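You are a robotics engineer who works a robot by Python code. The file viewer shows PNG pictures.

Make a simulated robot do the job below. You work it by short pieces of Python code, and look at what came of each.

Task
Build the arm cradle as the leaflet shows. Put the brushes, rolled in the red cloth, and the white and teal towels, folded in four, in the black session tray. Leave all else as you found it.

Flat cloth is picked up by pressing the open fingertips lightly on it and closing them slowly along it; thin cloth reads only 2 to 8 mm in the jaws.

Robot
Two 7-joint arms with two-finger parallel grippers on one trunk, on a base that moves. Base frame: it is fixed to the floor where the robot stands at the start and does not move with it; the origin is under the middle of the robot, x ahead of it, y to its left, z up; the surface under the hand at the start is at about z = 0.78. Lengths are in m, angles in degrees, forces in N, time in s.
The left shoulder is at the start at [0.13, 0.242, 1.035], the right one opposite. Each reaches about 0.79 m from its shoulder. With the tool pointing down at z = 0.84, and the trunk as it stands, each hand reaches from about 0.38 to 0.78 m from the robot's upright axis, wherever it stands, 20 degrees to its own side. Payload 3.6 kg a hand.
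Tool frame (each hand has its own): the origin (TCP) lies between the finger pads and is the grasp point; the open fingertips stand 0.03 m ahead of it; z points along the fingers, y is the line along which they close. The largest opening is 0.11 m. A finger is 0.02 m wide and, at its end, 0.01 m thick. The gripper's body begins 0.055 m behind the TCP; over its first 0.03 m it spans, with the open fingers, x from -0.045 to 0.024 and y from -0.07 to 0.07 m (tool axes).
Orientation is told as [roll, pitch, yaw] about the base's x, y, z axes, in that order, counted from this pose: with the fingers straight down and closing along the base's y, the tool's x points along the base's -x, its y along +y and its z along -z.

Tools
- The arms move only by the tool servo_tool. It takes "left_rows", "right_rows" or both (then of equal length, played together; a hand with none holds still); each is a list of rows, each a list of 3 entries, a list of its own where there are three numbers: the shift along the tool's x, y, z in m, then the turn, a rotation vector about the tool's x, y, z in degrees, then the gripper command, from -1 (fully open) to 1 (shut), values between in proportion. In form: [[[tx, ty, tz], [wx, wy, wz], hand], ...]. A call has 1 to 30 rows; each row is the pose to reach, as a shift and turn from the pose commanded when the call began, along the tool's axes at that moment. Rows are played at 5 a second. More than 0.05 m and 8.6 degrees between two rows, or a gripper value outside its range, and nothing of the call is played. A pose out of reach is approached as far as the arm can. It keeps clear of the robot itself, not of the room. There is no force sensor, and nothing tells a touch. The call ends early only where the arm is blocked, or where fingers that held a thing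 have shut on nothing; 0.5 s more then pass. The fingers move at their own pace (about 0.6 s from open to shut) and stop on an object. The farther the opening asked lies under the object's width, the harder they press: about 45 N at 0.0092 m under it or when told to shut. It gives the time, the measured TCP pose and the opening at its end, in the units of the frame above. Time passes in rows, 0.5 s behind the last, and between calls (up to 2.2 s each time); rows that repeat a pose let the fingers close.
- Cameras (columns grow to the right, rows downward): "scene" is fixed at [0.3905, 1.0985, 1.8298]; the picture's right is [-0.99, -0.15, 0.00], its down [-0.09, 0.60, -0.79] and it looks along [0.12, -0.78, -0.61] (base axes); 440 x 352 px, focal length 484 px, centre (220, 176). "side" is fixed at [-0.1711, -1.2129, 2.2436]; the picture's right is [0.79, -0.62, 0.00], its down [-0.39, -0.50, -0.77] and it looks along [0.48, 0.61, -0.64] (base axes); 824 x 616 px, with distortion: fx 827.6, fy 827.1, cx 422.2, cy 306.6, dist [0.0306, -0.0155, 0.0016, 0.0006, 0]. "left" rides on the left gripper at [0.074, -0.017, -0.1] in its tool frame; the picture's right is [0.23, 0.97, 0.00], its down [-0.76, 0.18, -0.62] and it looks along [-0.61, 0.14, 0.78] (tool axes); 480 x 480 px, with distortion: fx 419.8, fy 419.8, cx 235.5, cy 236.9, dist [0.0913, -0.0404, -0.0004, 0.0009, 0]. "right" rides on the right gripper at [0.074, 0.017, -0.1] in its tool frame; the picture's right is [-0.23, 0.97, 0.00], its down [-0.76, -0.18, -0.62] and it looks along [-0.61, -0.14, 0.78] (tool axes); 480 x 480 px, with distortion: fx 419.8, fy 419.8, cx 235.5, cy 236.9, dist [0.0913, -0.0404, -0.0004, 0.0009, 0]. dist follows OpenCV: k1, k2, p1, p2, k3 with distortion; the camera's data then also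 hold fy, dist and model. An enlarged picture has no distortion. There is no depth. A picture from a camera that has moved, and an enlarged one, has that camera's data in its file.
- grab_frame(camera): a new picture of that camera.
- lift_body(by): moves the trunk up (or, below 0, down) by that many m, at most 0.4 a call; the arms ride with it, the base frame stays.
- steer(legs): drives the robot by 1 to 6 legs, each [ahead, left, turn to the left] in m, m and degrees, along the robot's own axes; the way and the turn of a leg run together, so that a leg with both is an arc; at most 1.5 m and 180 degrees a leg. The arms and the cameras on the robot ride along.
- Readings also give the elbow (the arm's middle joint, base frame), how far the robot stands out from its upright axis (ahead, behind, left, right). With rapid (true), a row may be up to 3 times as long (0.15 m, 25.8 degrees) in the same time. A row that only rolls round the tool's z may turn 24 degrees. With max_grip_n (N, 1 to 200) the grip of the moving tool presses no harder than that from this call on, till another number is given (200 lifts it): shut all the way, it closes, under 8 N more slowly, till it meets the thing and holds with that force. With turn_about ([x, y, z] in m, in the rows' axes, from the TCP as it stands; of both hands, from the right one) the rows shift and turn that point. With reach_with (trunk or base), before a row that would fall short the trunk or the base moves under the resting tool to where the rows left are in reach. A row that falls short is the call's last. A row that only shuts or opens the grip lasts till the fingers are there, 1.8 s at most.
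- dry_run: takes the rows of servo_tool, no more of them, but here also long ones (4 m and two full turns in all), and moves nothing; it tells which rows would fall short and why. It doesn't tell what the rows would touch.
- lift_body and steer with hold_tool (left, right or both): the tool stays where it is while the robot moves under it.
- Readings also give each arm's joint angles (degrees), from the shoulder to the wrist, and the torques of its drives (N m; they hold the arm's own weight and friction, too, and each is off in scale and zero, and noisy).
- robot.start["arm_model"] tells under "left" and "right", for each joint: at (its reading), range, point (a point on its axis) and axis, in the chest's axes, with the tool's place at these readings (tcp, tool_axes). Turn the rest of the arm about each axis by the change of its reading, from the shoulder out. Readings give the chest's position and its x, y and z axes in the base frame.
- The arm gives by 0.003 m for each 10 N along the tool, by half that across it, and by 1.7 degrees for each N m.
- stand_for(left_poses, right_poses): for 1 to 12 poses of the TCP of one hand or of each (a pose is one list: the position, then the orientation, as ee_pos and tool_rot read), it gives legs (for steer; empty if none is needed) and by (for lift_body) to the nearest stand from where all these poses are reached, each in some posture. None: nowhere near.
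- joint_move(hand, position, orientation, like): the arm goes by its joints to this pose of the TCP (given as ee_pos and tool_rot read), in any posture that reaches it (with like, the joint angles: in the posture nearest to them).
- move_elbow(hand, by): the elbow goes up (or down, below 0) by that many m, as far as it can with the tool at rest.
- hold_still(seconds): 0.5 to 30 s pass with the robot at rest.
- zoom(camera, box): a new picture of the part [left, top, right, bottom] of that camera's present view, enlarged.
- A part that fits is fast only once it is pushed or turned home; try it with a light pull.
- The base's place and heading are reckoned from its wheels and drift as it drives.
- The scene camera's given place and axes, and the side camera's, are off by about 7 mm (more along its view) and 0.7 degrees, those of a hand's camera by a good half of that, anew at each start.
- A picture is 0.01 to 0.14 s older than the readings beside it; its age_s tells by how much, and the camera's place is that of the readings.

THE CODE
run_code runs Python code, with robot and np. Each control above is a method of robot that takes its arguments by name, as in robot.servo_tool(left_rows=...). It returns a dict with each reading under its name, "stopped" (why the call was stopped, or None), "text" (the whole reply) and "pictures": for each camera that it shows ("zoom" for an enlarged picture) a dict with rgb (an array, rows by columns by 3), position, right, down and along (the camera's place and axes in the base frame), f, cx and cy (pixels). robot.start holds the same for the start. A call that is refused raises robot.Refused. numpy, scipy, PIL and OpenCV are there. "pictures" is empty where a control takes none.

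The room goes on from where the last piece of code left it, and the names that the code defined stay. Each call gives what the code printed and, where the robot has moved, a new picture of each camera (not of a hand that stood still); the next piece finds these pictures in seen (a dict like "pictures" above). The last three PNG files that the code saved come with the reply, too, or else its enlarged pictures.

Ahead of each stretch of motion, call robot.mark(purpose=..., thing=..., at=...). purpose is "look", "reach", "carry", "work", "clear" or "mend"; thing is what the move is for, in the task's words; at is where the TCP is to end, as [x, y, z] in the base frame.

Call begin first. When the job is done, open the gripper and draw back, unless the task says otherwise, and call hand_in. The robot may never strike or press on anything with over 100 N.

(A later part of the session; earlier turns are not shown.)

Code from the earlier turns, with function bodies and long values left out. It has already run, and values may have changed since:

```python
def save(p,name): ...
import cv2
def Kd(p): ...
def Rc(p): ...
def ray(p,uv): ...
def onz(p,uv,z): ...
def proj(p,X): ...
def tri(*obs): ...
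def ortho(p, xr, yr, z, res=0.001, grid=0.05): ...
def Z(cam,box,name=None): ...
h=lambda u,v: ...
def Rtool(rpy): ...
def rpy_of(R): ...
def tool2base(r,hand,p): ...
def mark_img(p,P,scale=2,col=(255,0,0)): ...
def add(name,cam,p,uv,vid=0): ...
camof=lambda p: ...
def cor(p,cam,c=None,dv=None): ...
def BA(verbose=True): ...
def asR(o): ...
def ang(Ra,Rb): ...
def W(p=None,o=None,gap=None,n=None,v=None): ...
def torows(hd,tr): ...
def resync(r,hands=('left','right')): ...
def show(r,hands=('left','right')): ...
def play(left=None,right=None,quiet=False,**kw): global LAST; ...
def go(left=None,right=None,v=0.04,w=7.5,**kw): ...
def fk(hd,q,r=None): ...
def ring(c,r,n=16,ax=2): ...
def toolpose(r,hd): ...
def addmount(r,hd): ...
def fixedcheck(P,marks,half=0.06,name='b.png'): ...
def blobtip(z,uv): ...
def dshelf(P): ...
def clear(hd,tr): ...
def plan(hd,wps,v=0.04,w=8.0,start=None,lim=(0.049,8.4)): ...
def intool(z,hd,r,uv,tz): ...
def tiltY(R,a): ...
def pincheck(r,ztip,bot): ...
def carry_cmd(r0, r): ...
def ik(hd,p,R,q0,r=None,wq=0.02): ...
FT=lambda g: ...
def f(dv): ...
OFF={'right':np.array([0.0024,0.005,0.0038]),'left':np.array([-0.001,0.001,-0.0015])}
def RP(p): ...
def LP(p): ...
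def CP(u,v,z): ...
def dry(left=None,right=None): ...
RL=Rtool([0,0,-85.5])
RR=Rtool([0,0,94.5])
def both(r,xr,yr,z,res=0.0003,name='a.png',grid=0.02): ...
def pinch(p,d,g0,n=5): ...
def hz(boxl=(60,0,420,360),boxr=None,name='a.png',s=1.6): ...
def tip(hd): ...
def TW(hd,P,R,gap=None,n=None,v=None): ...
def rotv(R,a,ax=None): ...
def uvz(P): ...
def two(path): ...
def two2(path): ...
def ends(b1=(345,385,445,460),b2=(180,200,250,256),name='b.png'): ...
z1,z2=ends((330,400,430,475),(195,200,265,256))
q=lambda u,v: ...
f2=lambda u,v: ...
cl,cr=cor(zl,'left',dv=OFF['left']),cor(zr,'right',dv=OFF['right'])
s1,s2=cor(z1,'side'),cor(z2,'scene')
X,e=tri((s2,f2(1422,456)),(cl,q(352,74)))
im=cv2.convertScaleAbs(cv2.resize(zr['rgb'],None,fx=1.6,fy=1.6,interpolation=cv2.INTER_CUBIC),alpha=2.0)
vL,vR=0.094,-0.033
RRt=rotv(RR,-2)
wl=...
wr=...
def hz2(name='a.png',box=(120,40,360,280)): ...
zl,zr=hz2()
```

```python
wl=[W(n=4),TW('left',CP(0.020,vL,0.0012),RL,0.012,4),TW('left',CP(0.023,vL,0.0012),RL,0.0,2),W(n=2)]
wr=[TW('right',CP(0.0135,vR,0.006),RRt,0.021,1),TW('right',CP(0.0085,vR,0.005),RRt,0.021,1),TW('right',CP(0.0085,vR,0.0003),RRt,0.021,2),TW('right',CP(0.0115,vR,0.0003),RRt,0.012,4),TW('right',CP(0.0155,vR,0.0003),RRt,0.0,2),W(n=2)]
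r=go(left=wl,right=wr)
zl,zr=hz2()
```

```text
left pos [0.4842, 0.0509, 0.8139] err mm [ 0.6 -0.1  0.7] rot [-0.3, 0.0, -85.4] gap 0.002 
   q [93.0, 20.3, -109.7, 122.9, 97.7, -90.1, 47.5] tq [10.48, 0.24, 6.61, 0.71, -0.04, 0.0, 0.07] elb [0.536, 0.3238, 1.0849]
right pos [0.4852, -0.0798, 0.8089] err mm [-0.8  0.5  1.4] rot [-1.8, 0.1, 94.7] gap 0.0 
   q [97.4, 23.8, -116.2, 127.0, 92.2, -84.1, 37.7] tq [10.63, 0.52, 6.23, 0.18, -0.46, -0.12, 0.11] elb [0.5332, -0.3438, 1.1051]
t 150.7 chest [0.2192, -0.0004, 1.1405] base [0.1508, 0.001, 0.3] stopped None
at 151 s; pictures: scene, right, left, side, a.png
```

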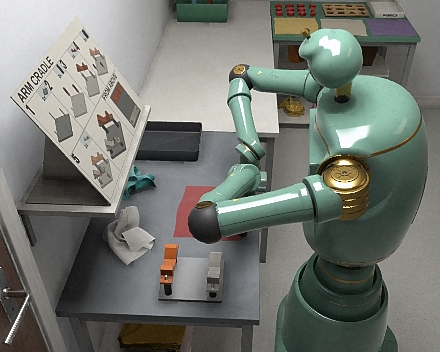

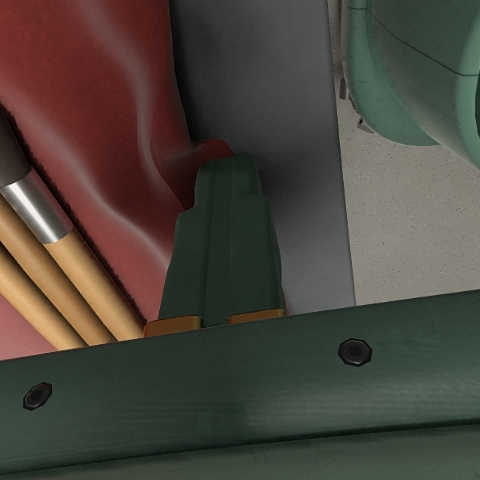

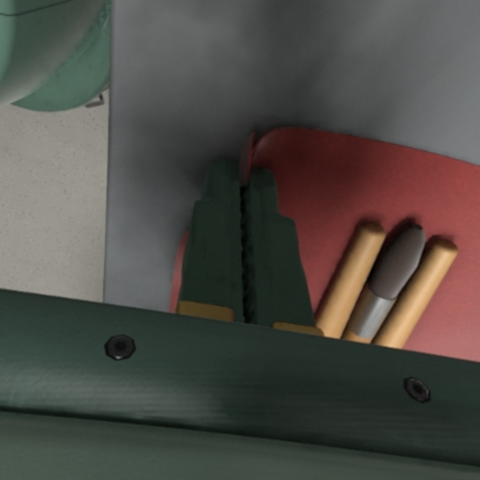

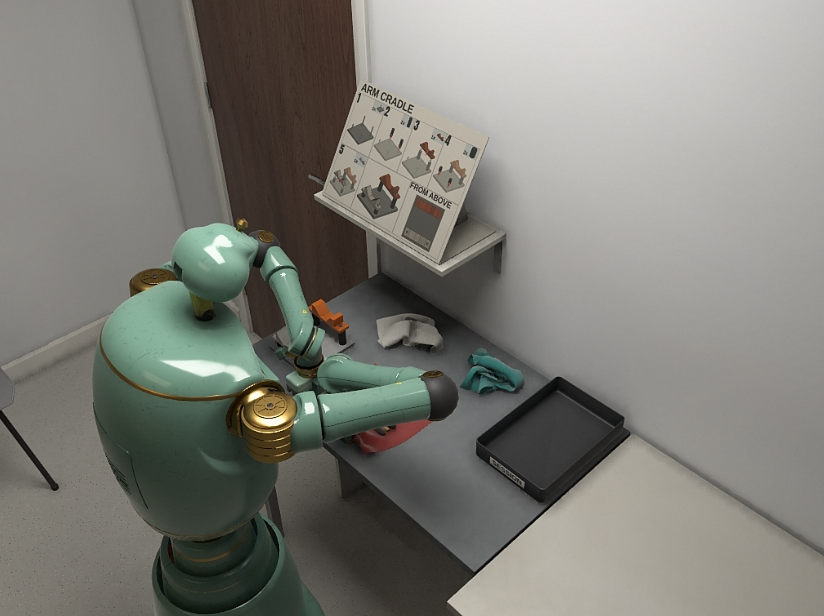

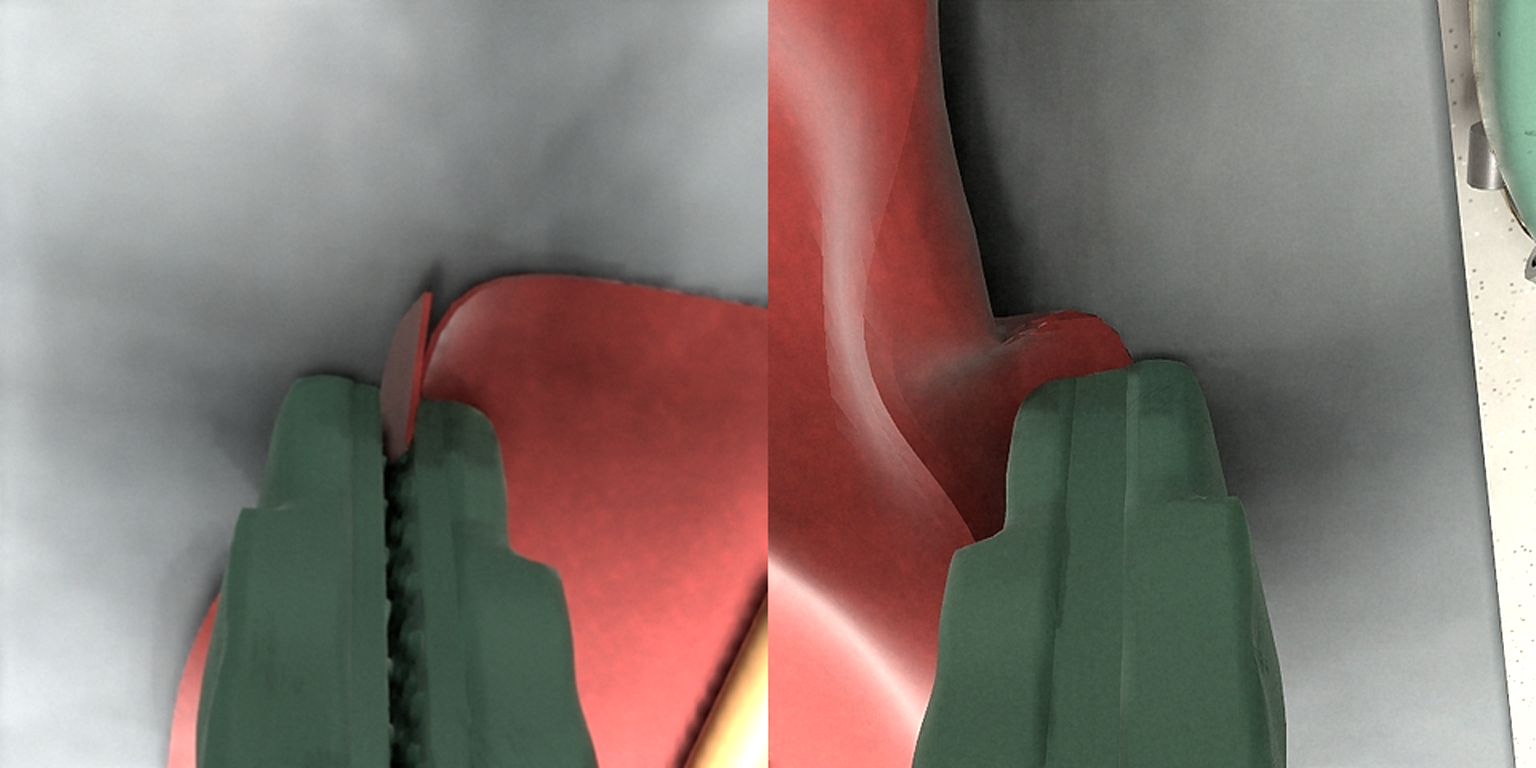

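```python
robot.mark(purpose='mend',thing='red cloth: pinch its near edge by the right corner',at=RP(CP(0.025,-0.088,0.032)).tolist())
r=go(right=[TW('right',CP(0.0155,vR,0.022),RRt,0.012,2),TW('right',CP(0.024,-0.088,0.034),RR,0.03,3)])
zr=Z('right',[100,20,360,280]);z1=Z('side',[330,400,430,475])
save(np.hstack([z1['rgb'],cv2.convertScaleAbs(cv2.resize(zr['rgb'],(613,613),interpolation=cv2.INTER_CUBIC),alpha=1.8)]),'a.png')
save(cv2.convertScaleAbs(ortho(cor(zr,'right',dv=OFF['right']),(0.46,0.56),(-0.18,-0.06),0.786,0.0002,0.02),alpha=1.8),'b.png')
```

```text
right pos [0.5, -0.1341, 0.8406] err mm [ 0.2  0.2 -0.6] rot [0.2, -0.1, 94.7] gap 0.0299 
   q [103.0, 36.3, -115.6, 131.2, 98.9, -83.9, 26.7] tq [11.2, 0.09, 6.8, 0.28, -0.22, -0.13, 0.14] elb [0.506, -0.4051, 1.1329]
t 152.3 chest [0.2195, -0.0004, 1.1405] base [0.1508, 0.001, 0.3] stopped None
at 152 s; pictures: scene, right, side, a.png, b.png
```

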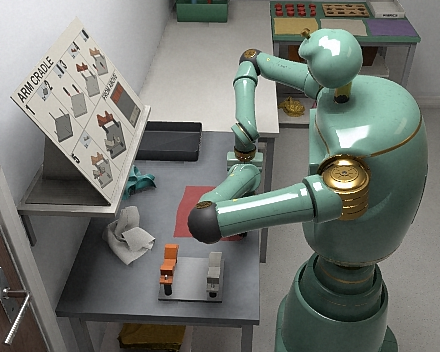

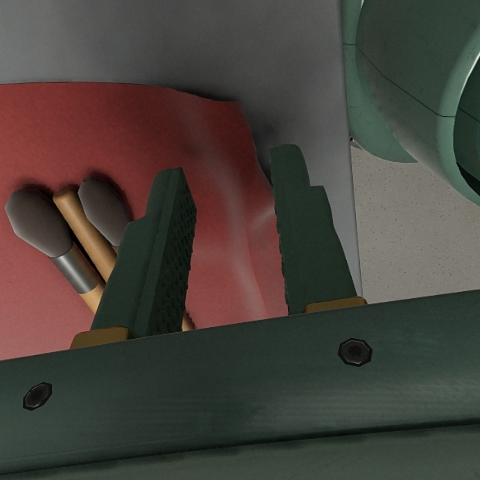

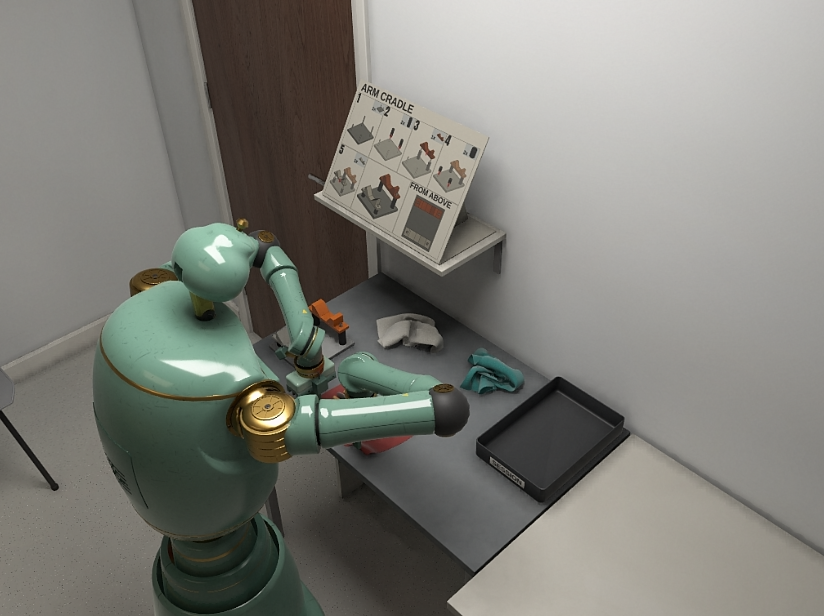

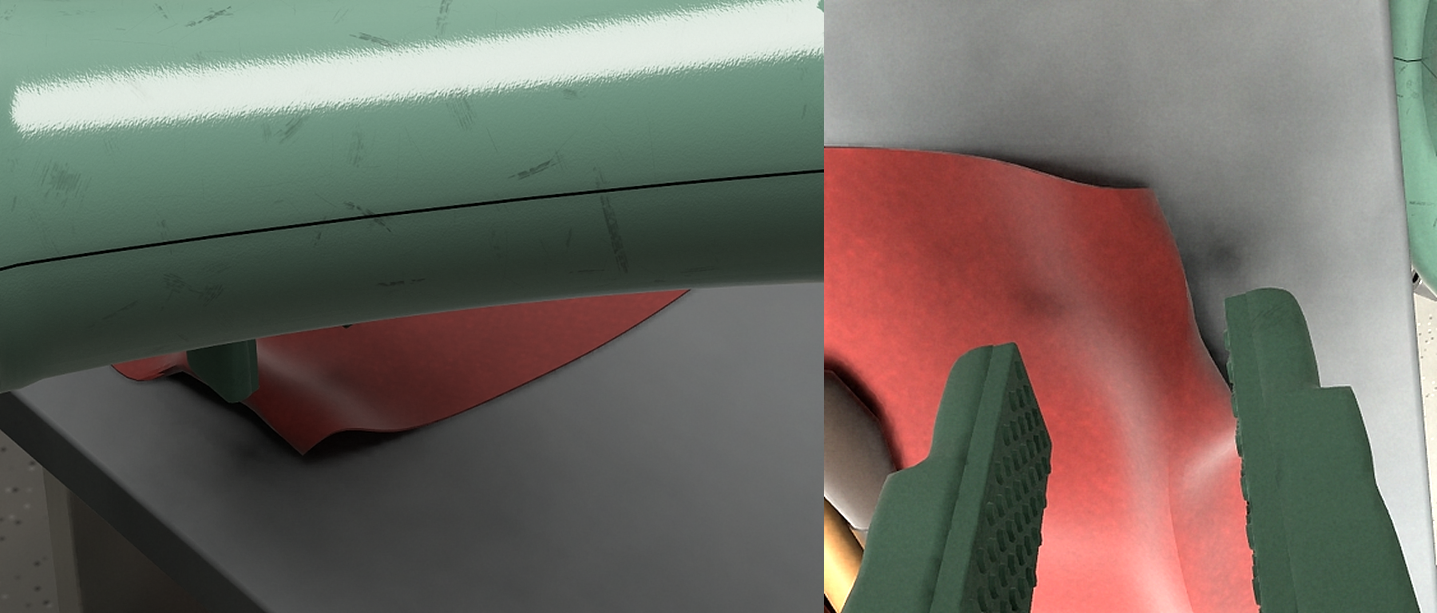

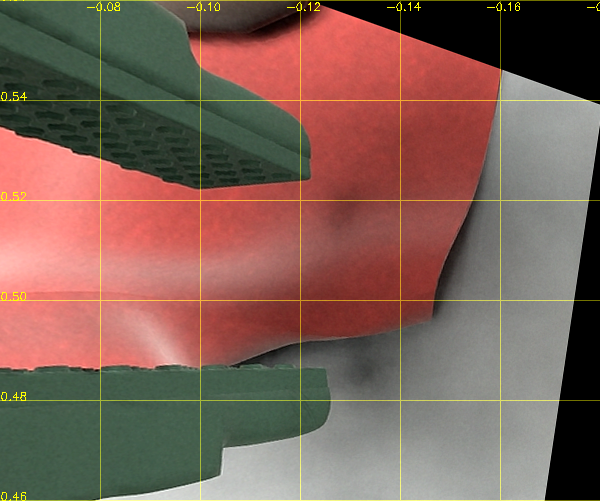

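```python
vR=-0.088
r=go(right=[TW('right',CP(0.0235,vR,0.008),RR,0.03,2),TW('right',CP(0.0235,vR,0.0005),RR,0.03,2),TW('right',CP(0.0315,vR,0.0005),RR,0.012,5),TW('right',CP(0.0355,vR,0.0005),RR,0.0,2),W(n=2)])
zl,zr=hz2()
```

```text
right pos [0.5111, -0.1327, 0.8093] err mm [-0.2  0.7  1.6] rot [0.1, 0.1, 94.4] gap 0.0023 
   q [98.3, 35.0, -116.4, 126.1, 94.4, -82.0, 24.2] tq [9.73, 0.84, 5.56, -0.35, -0.55, -0.08, 0.1] elb [0.508, -0.4, 1.111]
t 155.0 chest [0.219, -0.0004, 1.1405] base [0.1508, 0.001, 0.3] stopped None
at 155 s; pictures: scene, right, side, a.png
```

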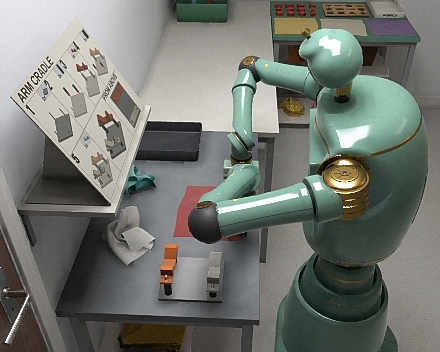

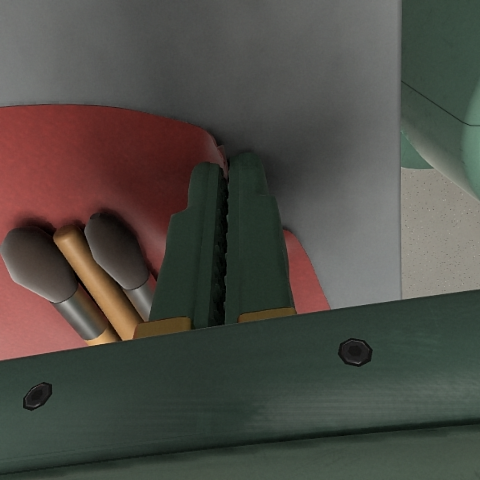

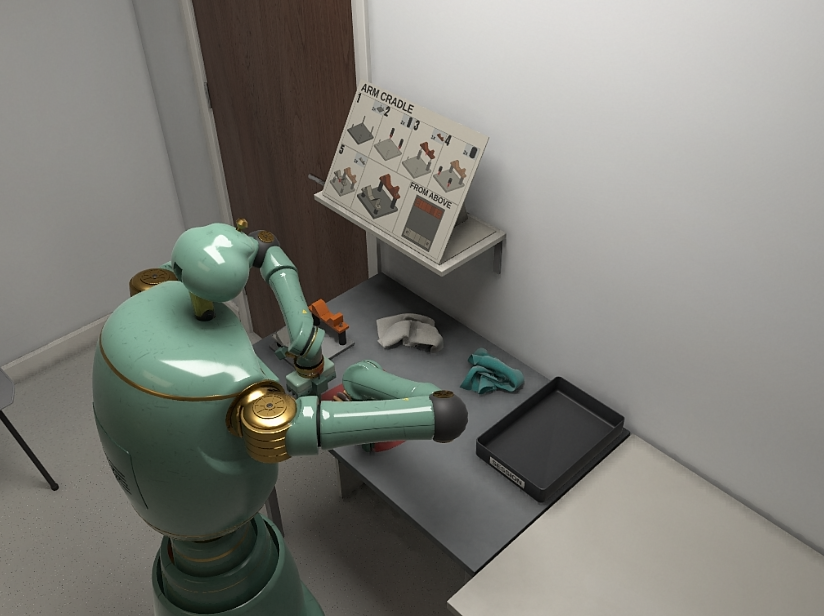

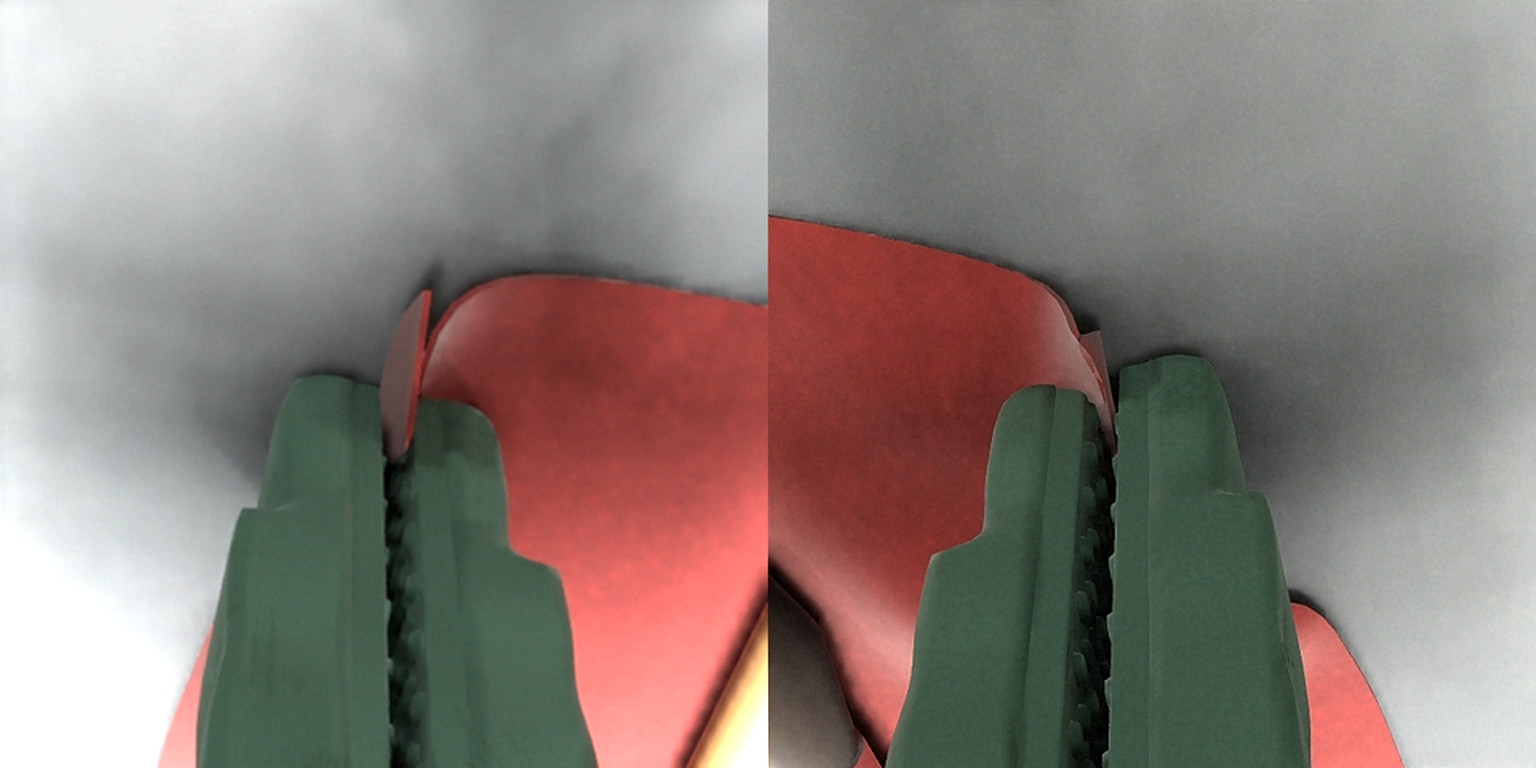

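```python
robot.mark(purpose='work',thing='red cloth: roll its near edge over the brushes',at=LP(CP(0.15,0.097,0.05)).tolist())
def two3(path):
    return dict(left=[TW('left',CP(uL,vl,z),rotv(RL,a),g,n) for uL,uR,vl,vr,z,a,g,n in path],right=[TW('right',CP(uR,vr,z),rotv(RR,a),g,n) for uL,uR,vl,vr,z,a,g,n in path])
t=two3([(0.025,0.035,0.094,-0.090,0.012,0,None,2),(0.040,0.044,0.097,-0.103,0.036,6,None,3),(0.07,0.072,0.097,-0.105,0.056,15,None,3),(0.105,0.107,0.097,-0.105,0.052,26,None,3),(0.128,0.13,0.097,-0.105,0.033,34,None,3)])
d=dry(**t);assert 'every row' in d['text']
r=go(**t)
zl,zr=hz((0,0,480,480))
z1,z2=ends()
```

```text
every row is in reach
left pos [0.6054, 0.0614, 0.8405] err mm [ 0.7 -2.2  0.6] rot [-34.1, -0.6, -85.0] gap 0.0017 
   q [91.7, 14.7, -101.7, 71.8, 151.2, -109.5, 4.4] tq [14.77, 3.09, 4.68, -0.58, -0.48, -1.37, 0.19] elb [0.5429, 0.2929, 1.0811]
right pos [0.6238, -0.139, 0.8353] err mm [0.2 2.7 0.2] rot [34.1, -0.4, 94.3] gap 0.002 
   q [97.7, 19.3, -113.2, 70.9, 155.2, -110.3, -12.7] tq [15.99, 4.74, 5.14, -2.71, -1.19, -1.57, 0.13] elb [0.5409, -0.32, 1.1079]
t 158.3 chest [0.2196, -0.0005, 1.1405] base [0.1508, 0.001, 0.3] stopped None
at 158 s; pictures: scene, right, left, side, a.png, b.png
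```

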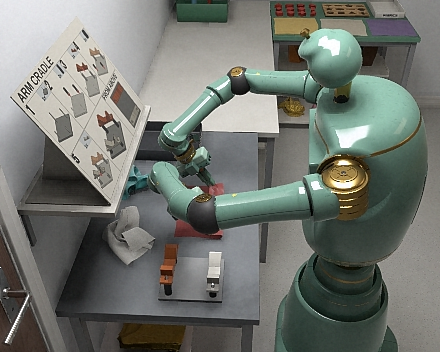

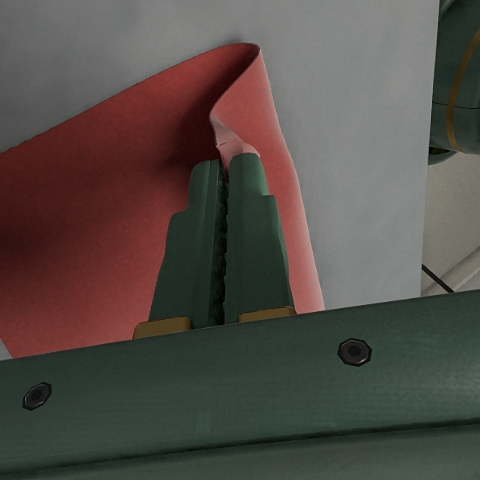

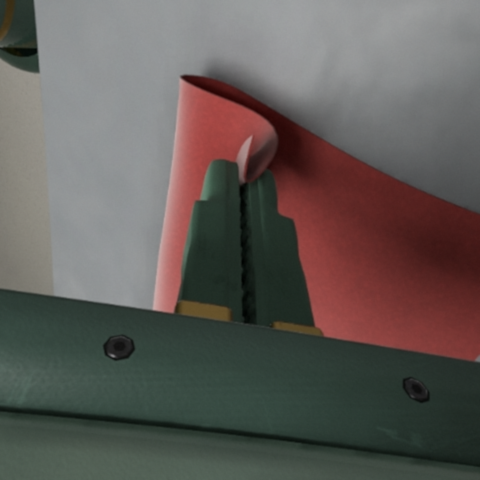

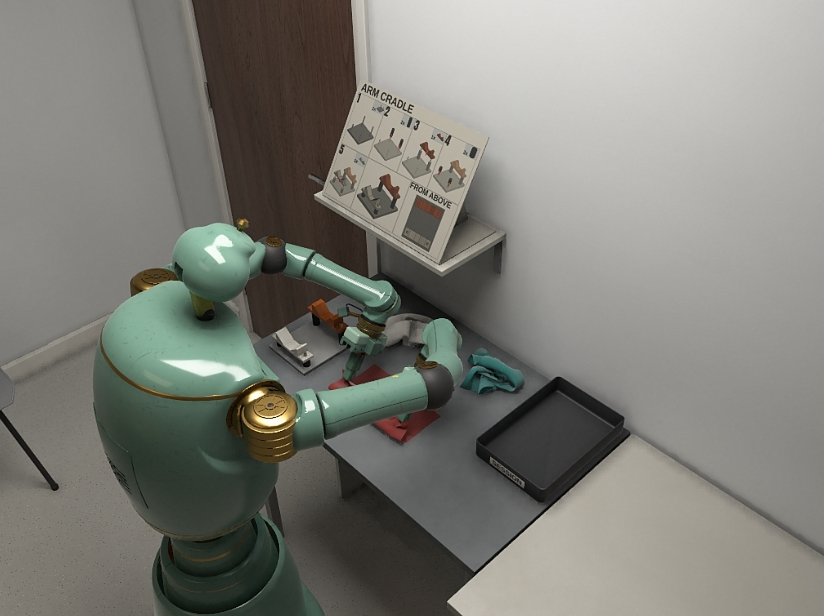

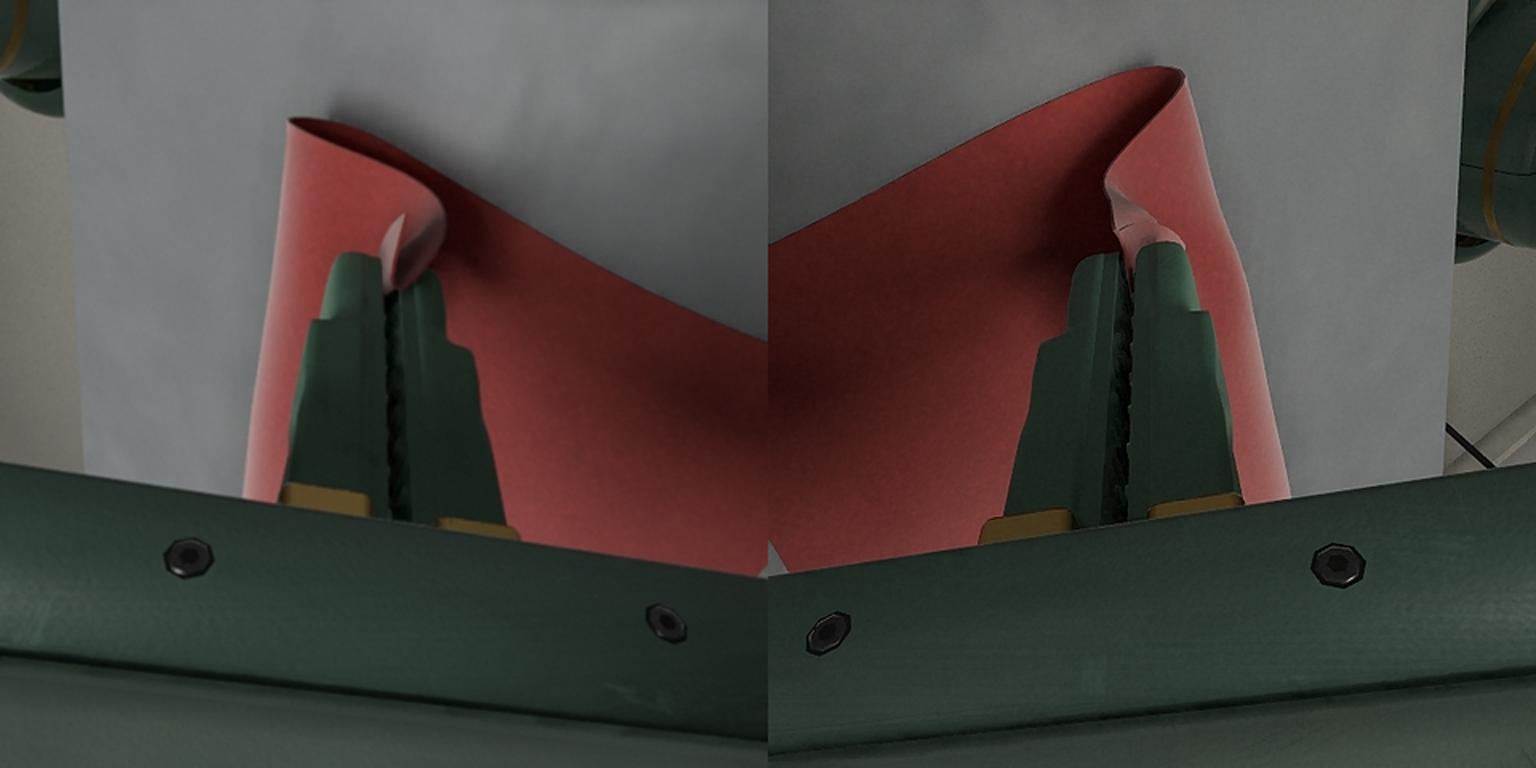

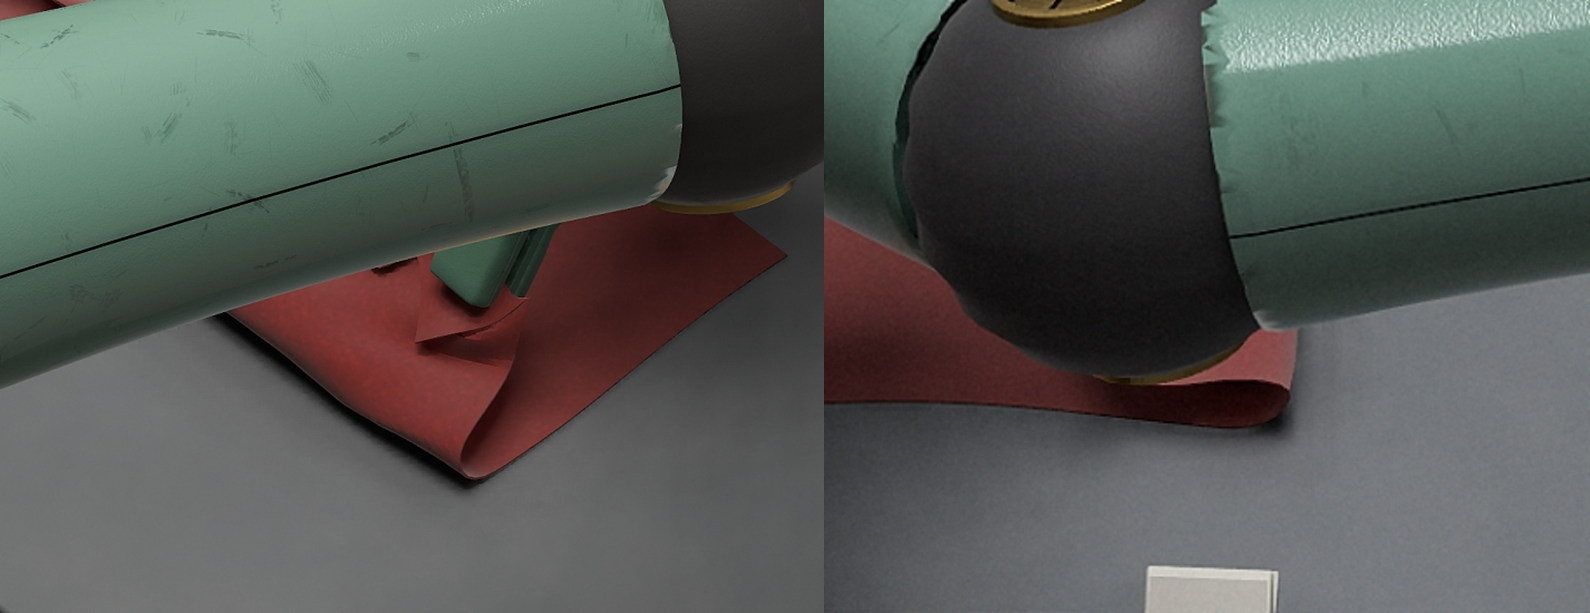

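```python
cl,cr=cor(zl,'left',dv=OFF['left']),cor(zr,'right',dv=OFF['right']);s1,s2=cor(z1,'side'),cor(z2,'scene')
for nm,o in(('fold L',((cl,q(289,120)),(s2,f2(1289,392)))),('fold R',((cr,q(1184-768,78)),(s1,(462,458)))),):
    X,e=tri(*o);print(nm,uvz(X),e)
for uv in((268,350),(247,495)): print('L silhouette',uvz(onz(cl,q(*uv),0.793)))
for uv in((1240-768,265),(1290-768,495)): print('R silhouette',uvz(onz(cr,q(*uv),0.793)))
print('far right corner',uvz(onz(s1,(787,256),0.782)),'corner in jaws',uvz(onz(s1,(417,342),0.812)))
```

```text
fold L [0.0832 0.1149 0.0147] [0.0011, 0.0011]
fold R [ 0.0985 -0.1335  0.0143] [0.0009, 0.0009]
L silhouette [0.0864 0.0424 0.0125]
L silhouette [ 0.0883 -0.0249  0.0125]
R silhouette [ 0.0899 -0.0787  0.0125]
R silhouette [0.0844 0.0241 0.0125]
far right corner [ 0.2268 -0.1334  0.0015] corner in jaws [ 0.1083 -0.1051  0.0315]
at 158 s; pictures: none, as the robot has not moved
```

```python
t=two3([(0.140,0.145,0.095,-0.101,0.024,34,None,2),(0.149,0.155,0.095,-0.101,0.012,32,None,2),(0.148,0.154,0.095,-0.101,0.007,30,None,2),(0.125,0.130,0.095,-0.101,0.007,30,None,5)])
r=go(**t)
zl,zr=hz((0,0,480,480))
z1,z2=ends()
```

```text
left pos [0.6011, 0.0598, 0.8168] err mm [ 1.  -1.4  1.8] rot [-30.2, -0.3, -85.3] gap 0.0017 
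   q [89.4, 15.3, -101.5, 74.6, 143.1, -104.5, 4.0] tq [12.92, 1.4, 4.58, -0.51, -0.11, -0.9, 0.16] elb [0.54, 0.2959, 1.069]
right pos [0.6223, -0.1363, 0.8113] err mm [0.8 1.5 1.1] rot [29.8, -0.6, 94.2] gap 0.002 
   q [93.8, 21.0, -109.4, 73.5, 145.5, -105.6, -12.3] tq [15.02, 2.87, 5.77, -2.04, -0.53, -0.98, 0.11] elb [0.536, -0.3278, 1.089]
t 160.8 chest [0.2195, -0.0003, 1.1403] base [0.1508, 0.001, 0.3] stopped None
at 161 s; pictures: scene, right, left, side, a.png, b.png
```

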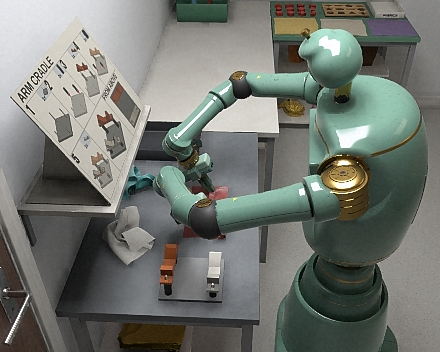

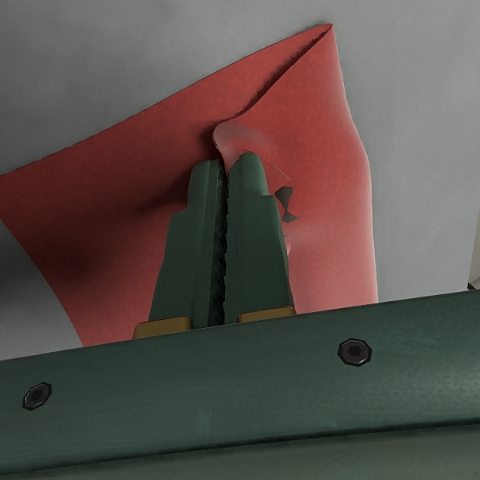

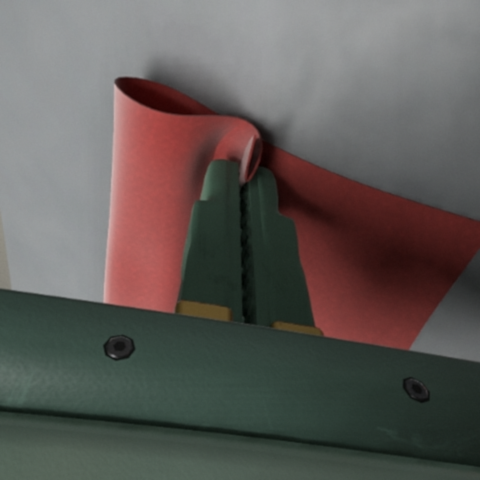

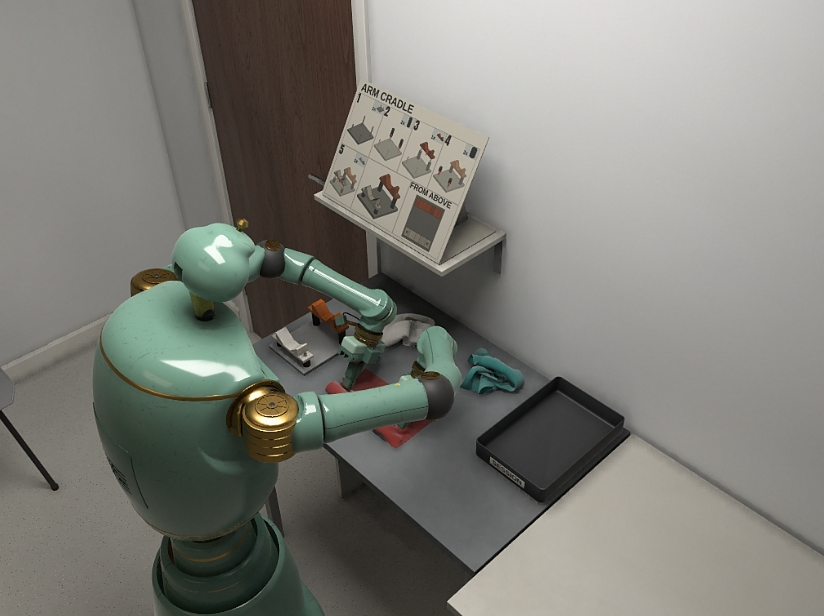

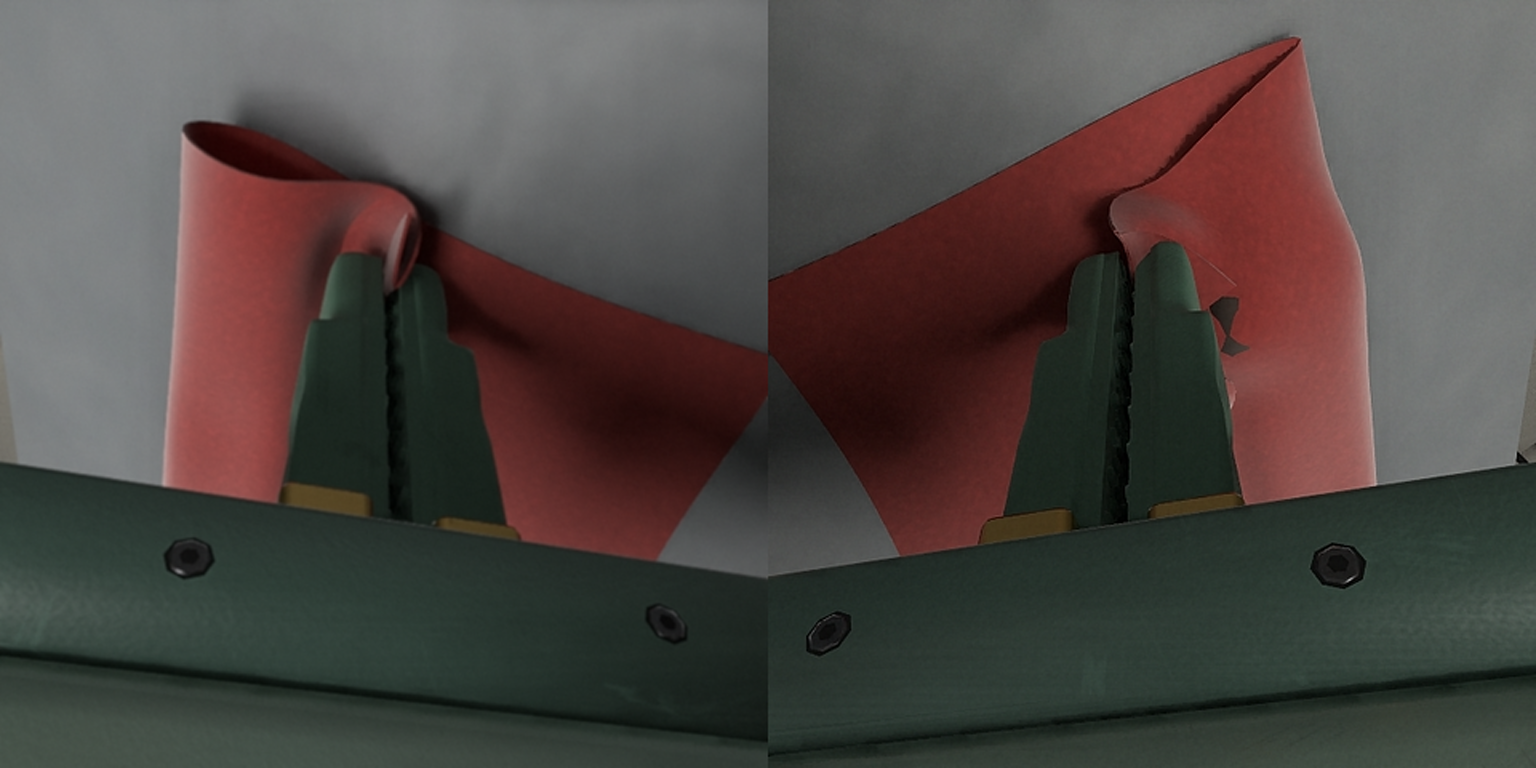

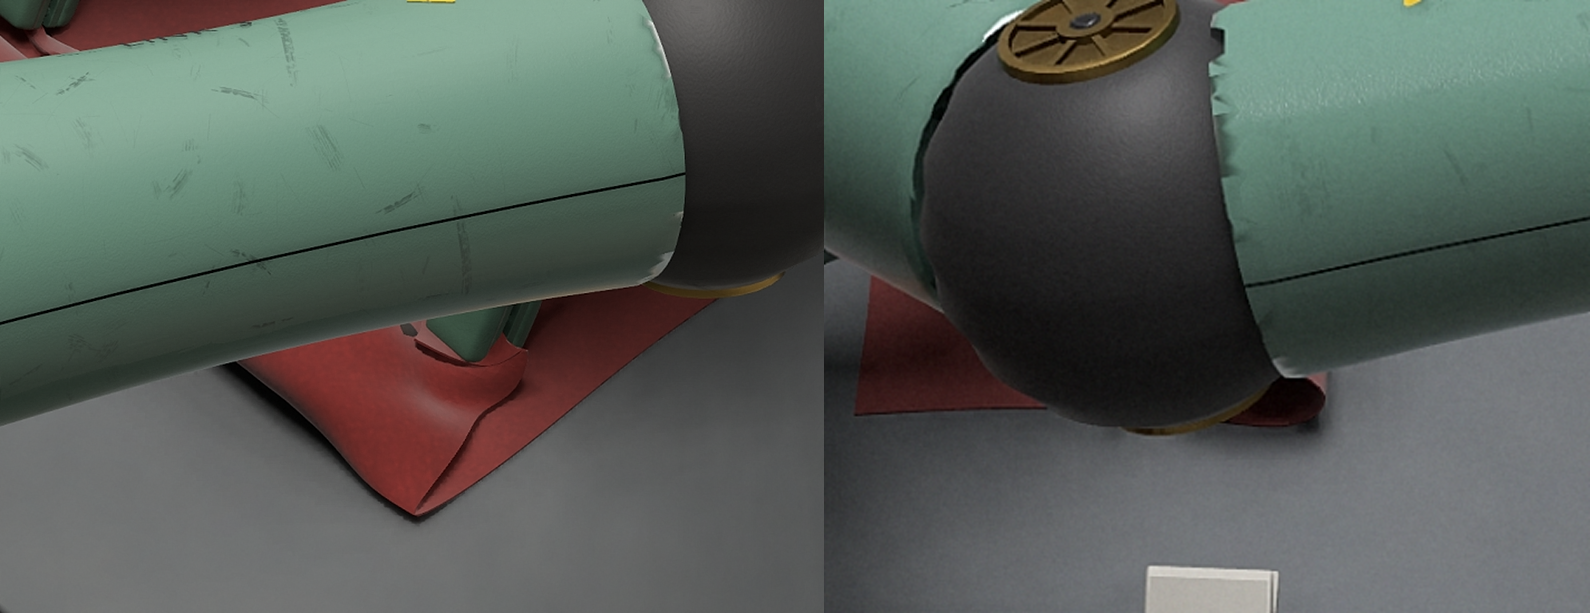

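```python
cl,cr=cor(zl,'left',dv=OFF['left']),cor(zr,'right',dv=OFF['right']);s1,s2=cor(z1,'side'),cor(z2,'scene')
print('far left corner',uvz(onz(s2,f2(857,413),0.782)))
for uv in((765,405),(660,560)): print('far edge L',uvz(onz(cl,q(*uv),0.782)))
for uv in((2,355),(60,435),(132,555)): print('far edge R',uvz(onz(cr,q(*uv),0.782)))
for uv in((183,128),(172,300),(165,480)): print('L silhouette',uvz(onz(cl,q(*uv),0.793)))
for uv in((1362-768,265),(1377-768,480)): print('R silhouette',uvz(onz(cr,q(*uv),0.793)))
X,e=tri((cr,q(1300-768,38)),(s1,(417,515)));print('fold R',uvz(X),e)
X,e=tri((cr,q(1225-768,310)),(s1,(408,330)));print('poke',uvz(X),e)
```

```text
far left corner [0.2035 0.1194 0.0015]
far edge L [0.2051 0.1067 0.0015]
far edge L [0.2076 0.06   0.0015]
far edge R [ 0.2024 -0.118   0.0015]
far edge R [ 0.2024 -0.0974  0.0015]
far edge R [ 0.2049 -0.0597  0.0015]
L silhouette [0.0703 0.1117 0.0125]
L silhouette [0.0703 0.0651 0.0125]
L silhouette [ 0.0722 -0.0045  0.0125]
R silhouette [ 0.0739 -0.078   0.0125]
R silhouette [0.0708 0.0064 0.0125]
fold R [ 0.0811 -0.1342  0.0042] [0.0003, 0.0003]
poke [ 0.1178 -0.0899  0.0174] [0.0, 0.0]
at 161 s; pictures: none, as the robot has not moved
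```

```python
robot.mark(purpose='clear',thing='red cloth: near edge',at=LP(CP(0.165,0.085,0.08)).tolist())
t=two3([(0.131,0.136,0.094,-0.099,0.012,30,None,2),(0.138,0.143,0.094,-0.099,0.014,30,0.016,2),(0.139,0.144,0.094,-0.099,0.016,30,0.016,1),(0.150,0.155,0.094,-0.099,0.04,26,0.016,3),(0.15,0.155,0.085,-0.085,0.06,10,0.016,2)])
r=go(**t)
zl,zr=hz((0,0,480,480))
z1,z2=ends()
```

```text
left pos [0.6163, 0.0528, 0.8709] err mm [ 0.2  0.4 -0.6] rot [-10.1, -0.1, -85.5] gap 0.0162 
   q [98.3, 19.4, -100.6, 92.6, 126.2, -96.8, 15.8] tq [14.19, -0.79, 7.66, -0.61, 0.24, 0.0, 0.08] elb [0.5421, 0.318, 1.1171]
right pos [0.6356, -0.1206, 0.8671] err mm [0.2 0.1 0.4] rot [10.0, 0.1, 94.6] gap 0.0165 
   q [102.1, 27.1, -106.4, 93.5, 127.4, -94.6, -2.1] tq [14.64, 1.03, 8.15, -1.09, -0.05, -0.07, 0.13] elb [0.5291, -0.3592, 1.1341]
t 163.9 chest [0.2197, -0.0004, 1.1403] base [0.1508, 0.001, 0.3] stopped None
at 164 s; pictures: scene, right, left, side, a.png, b.png
```

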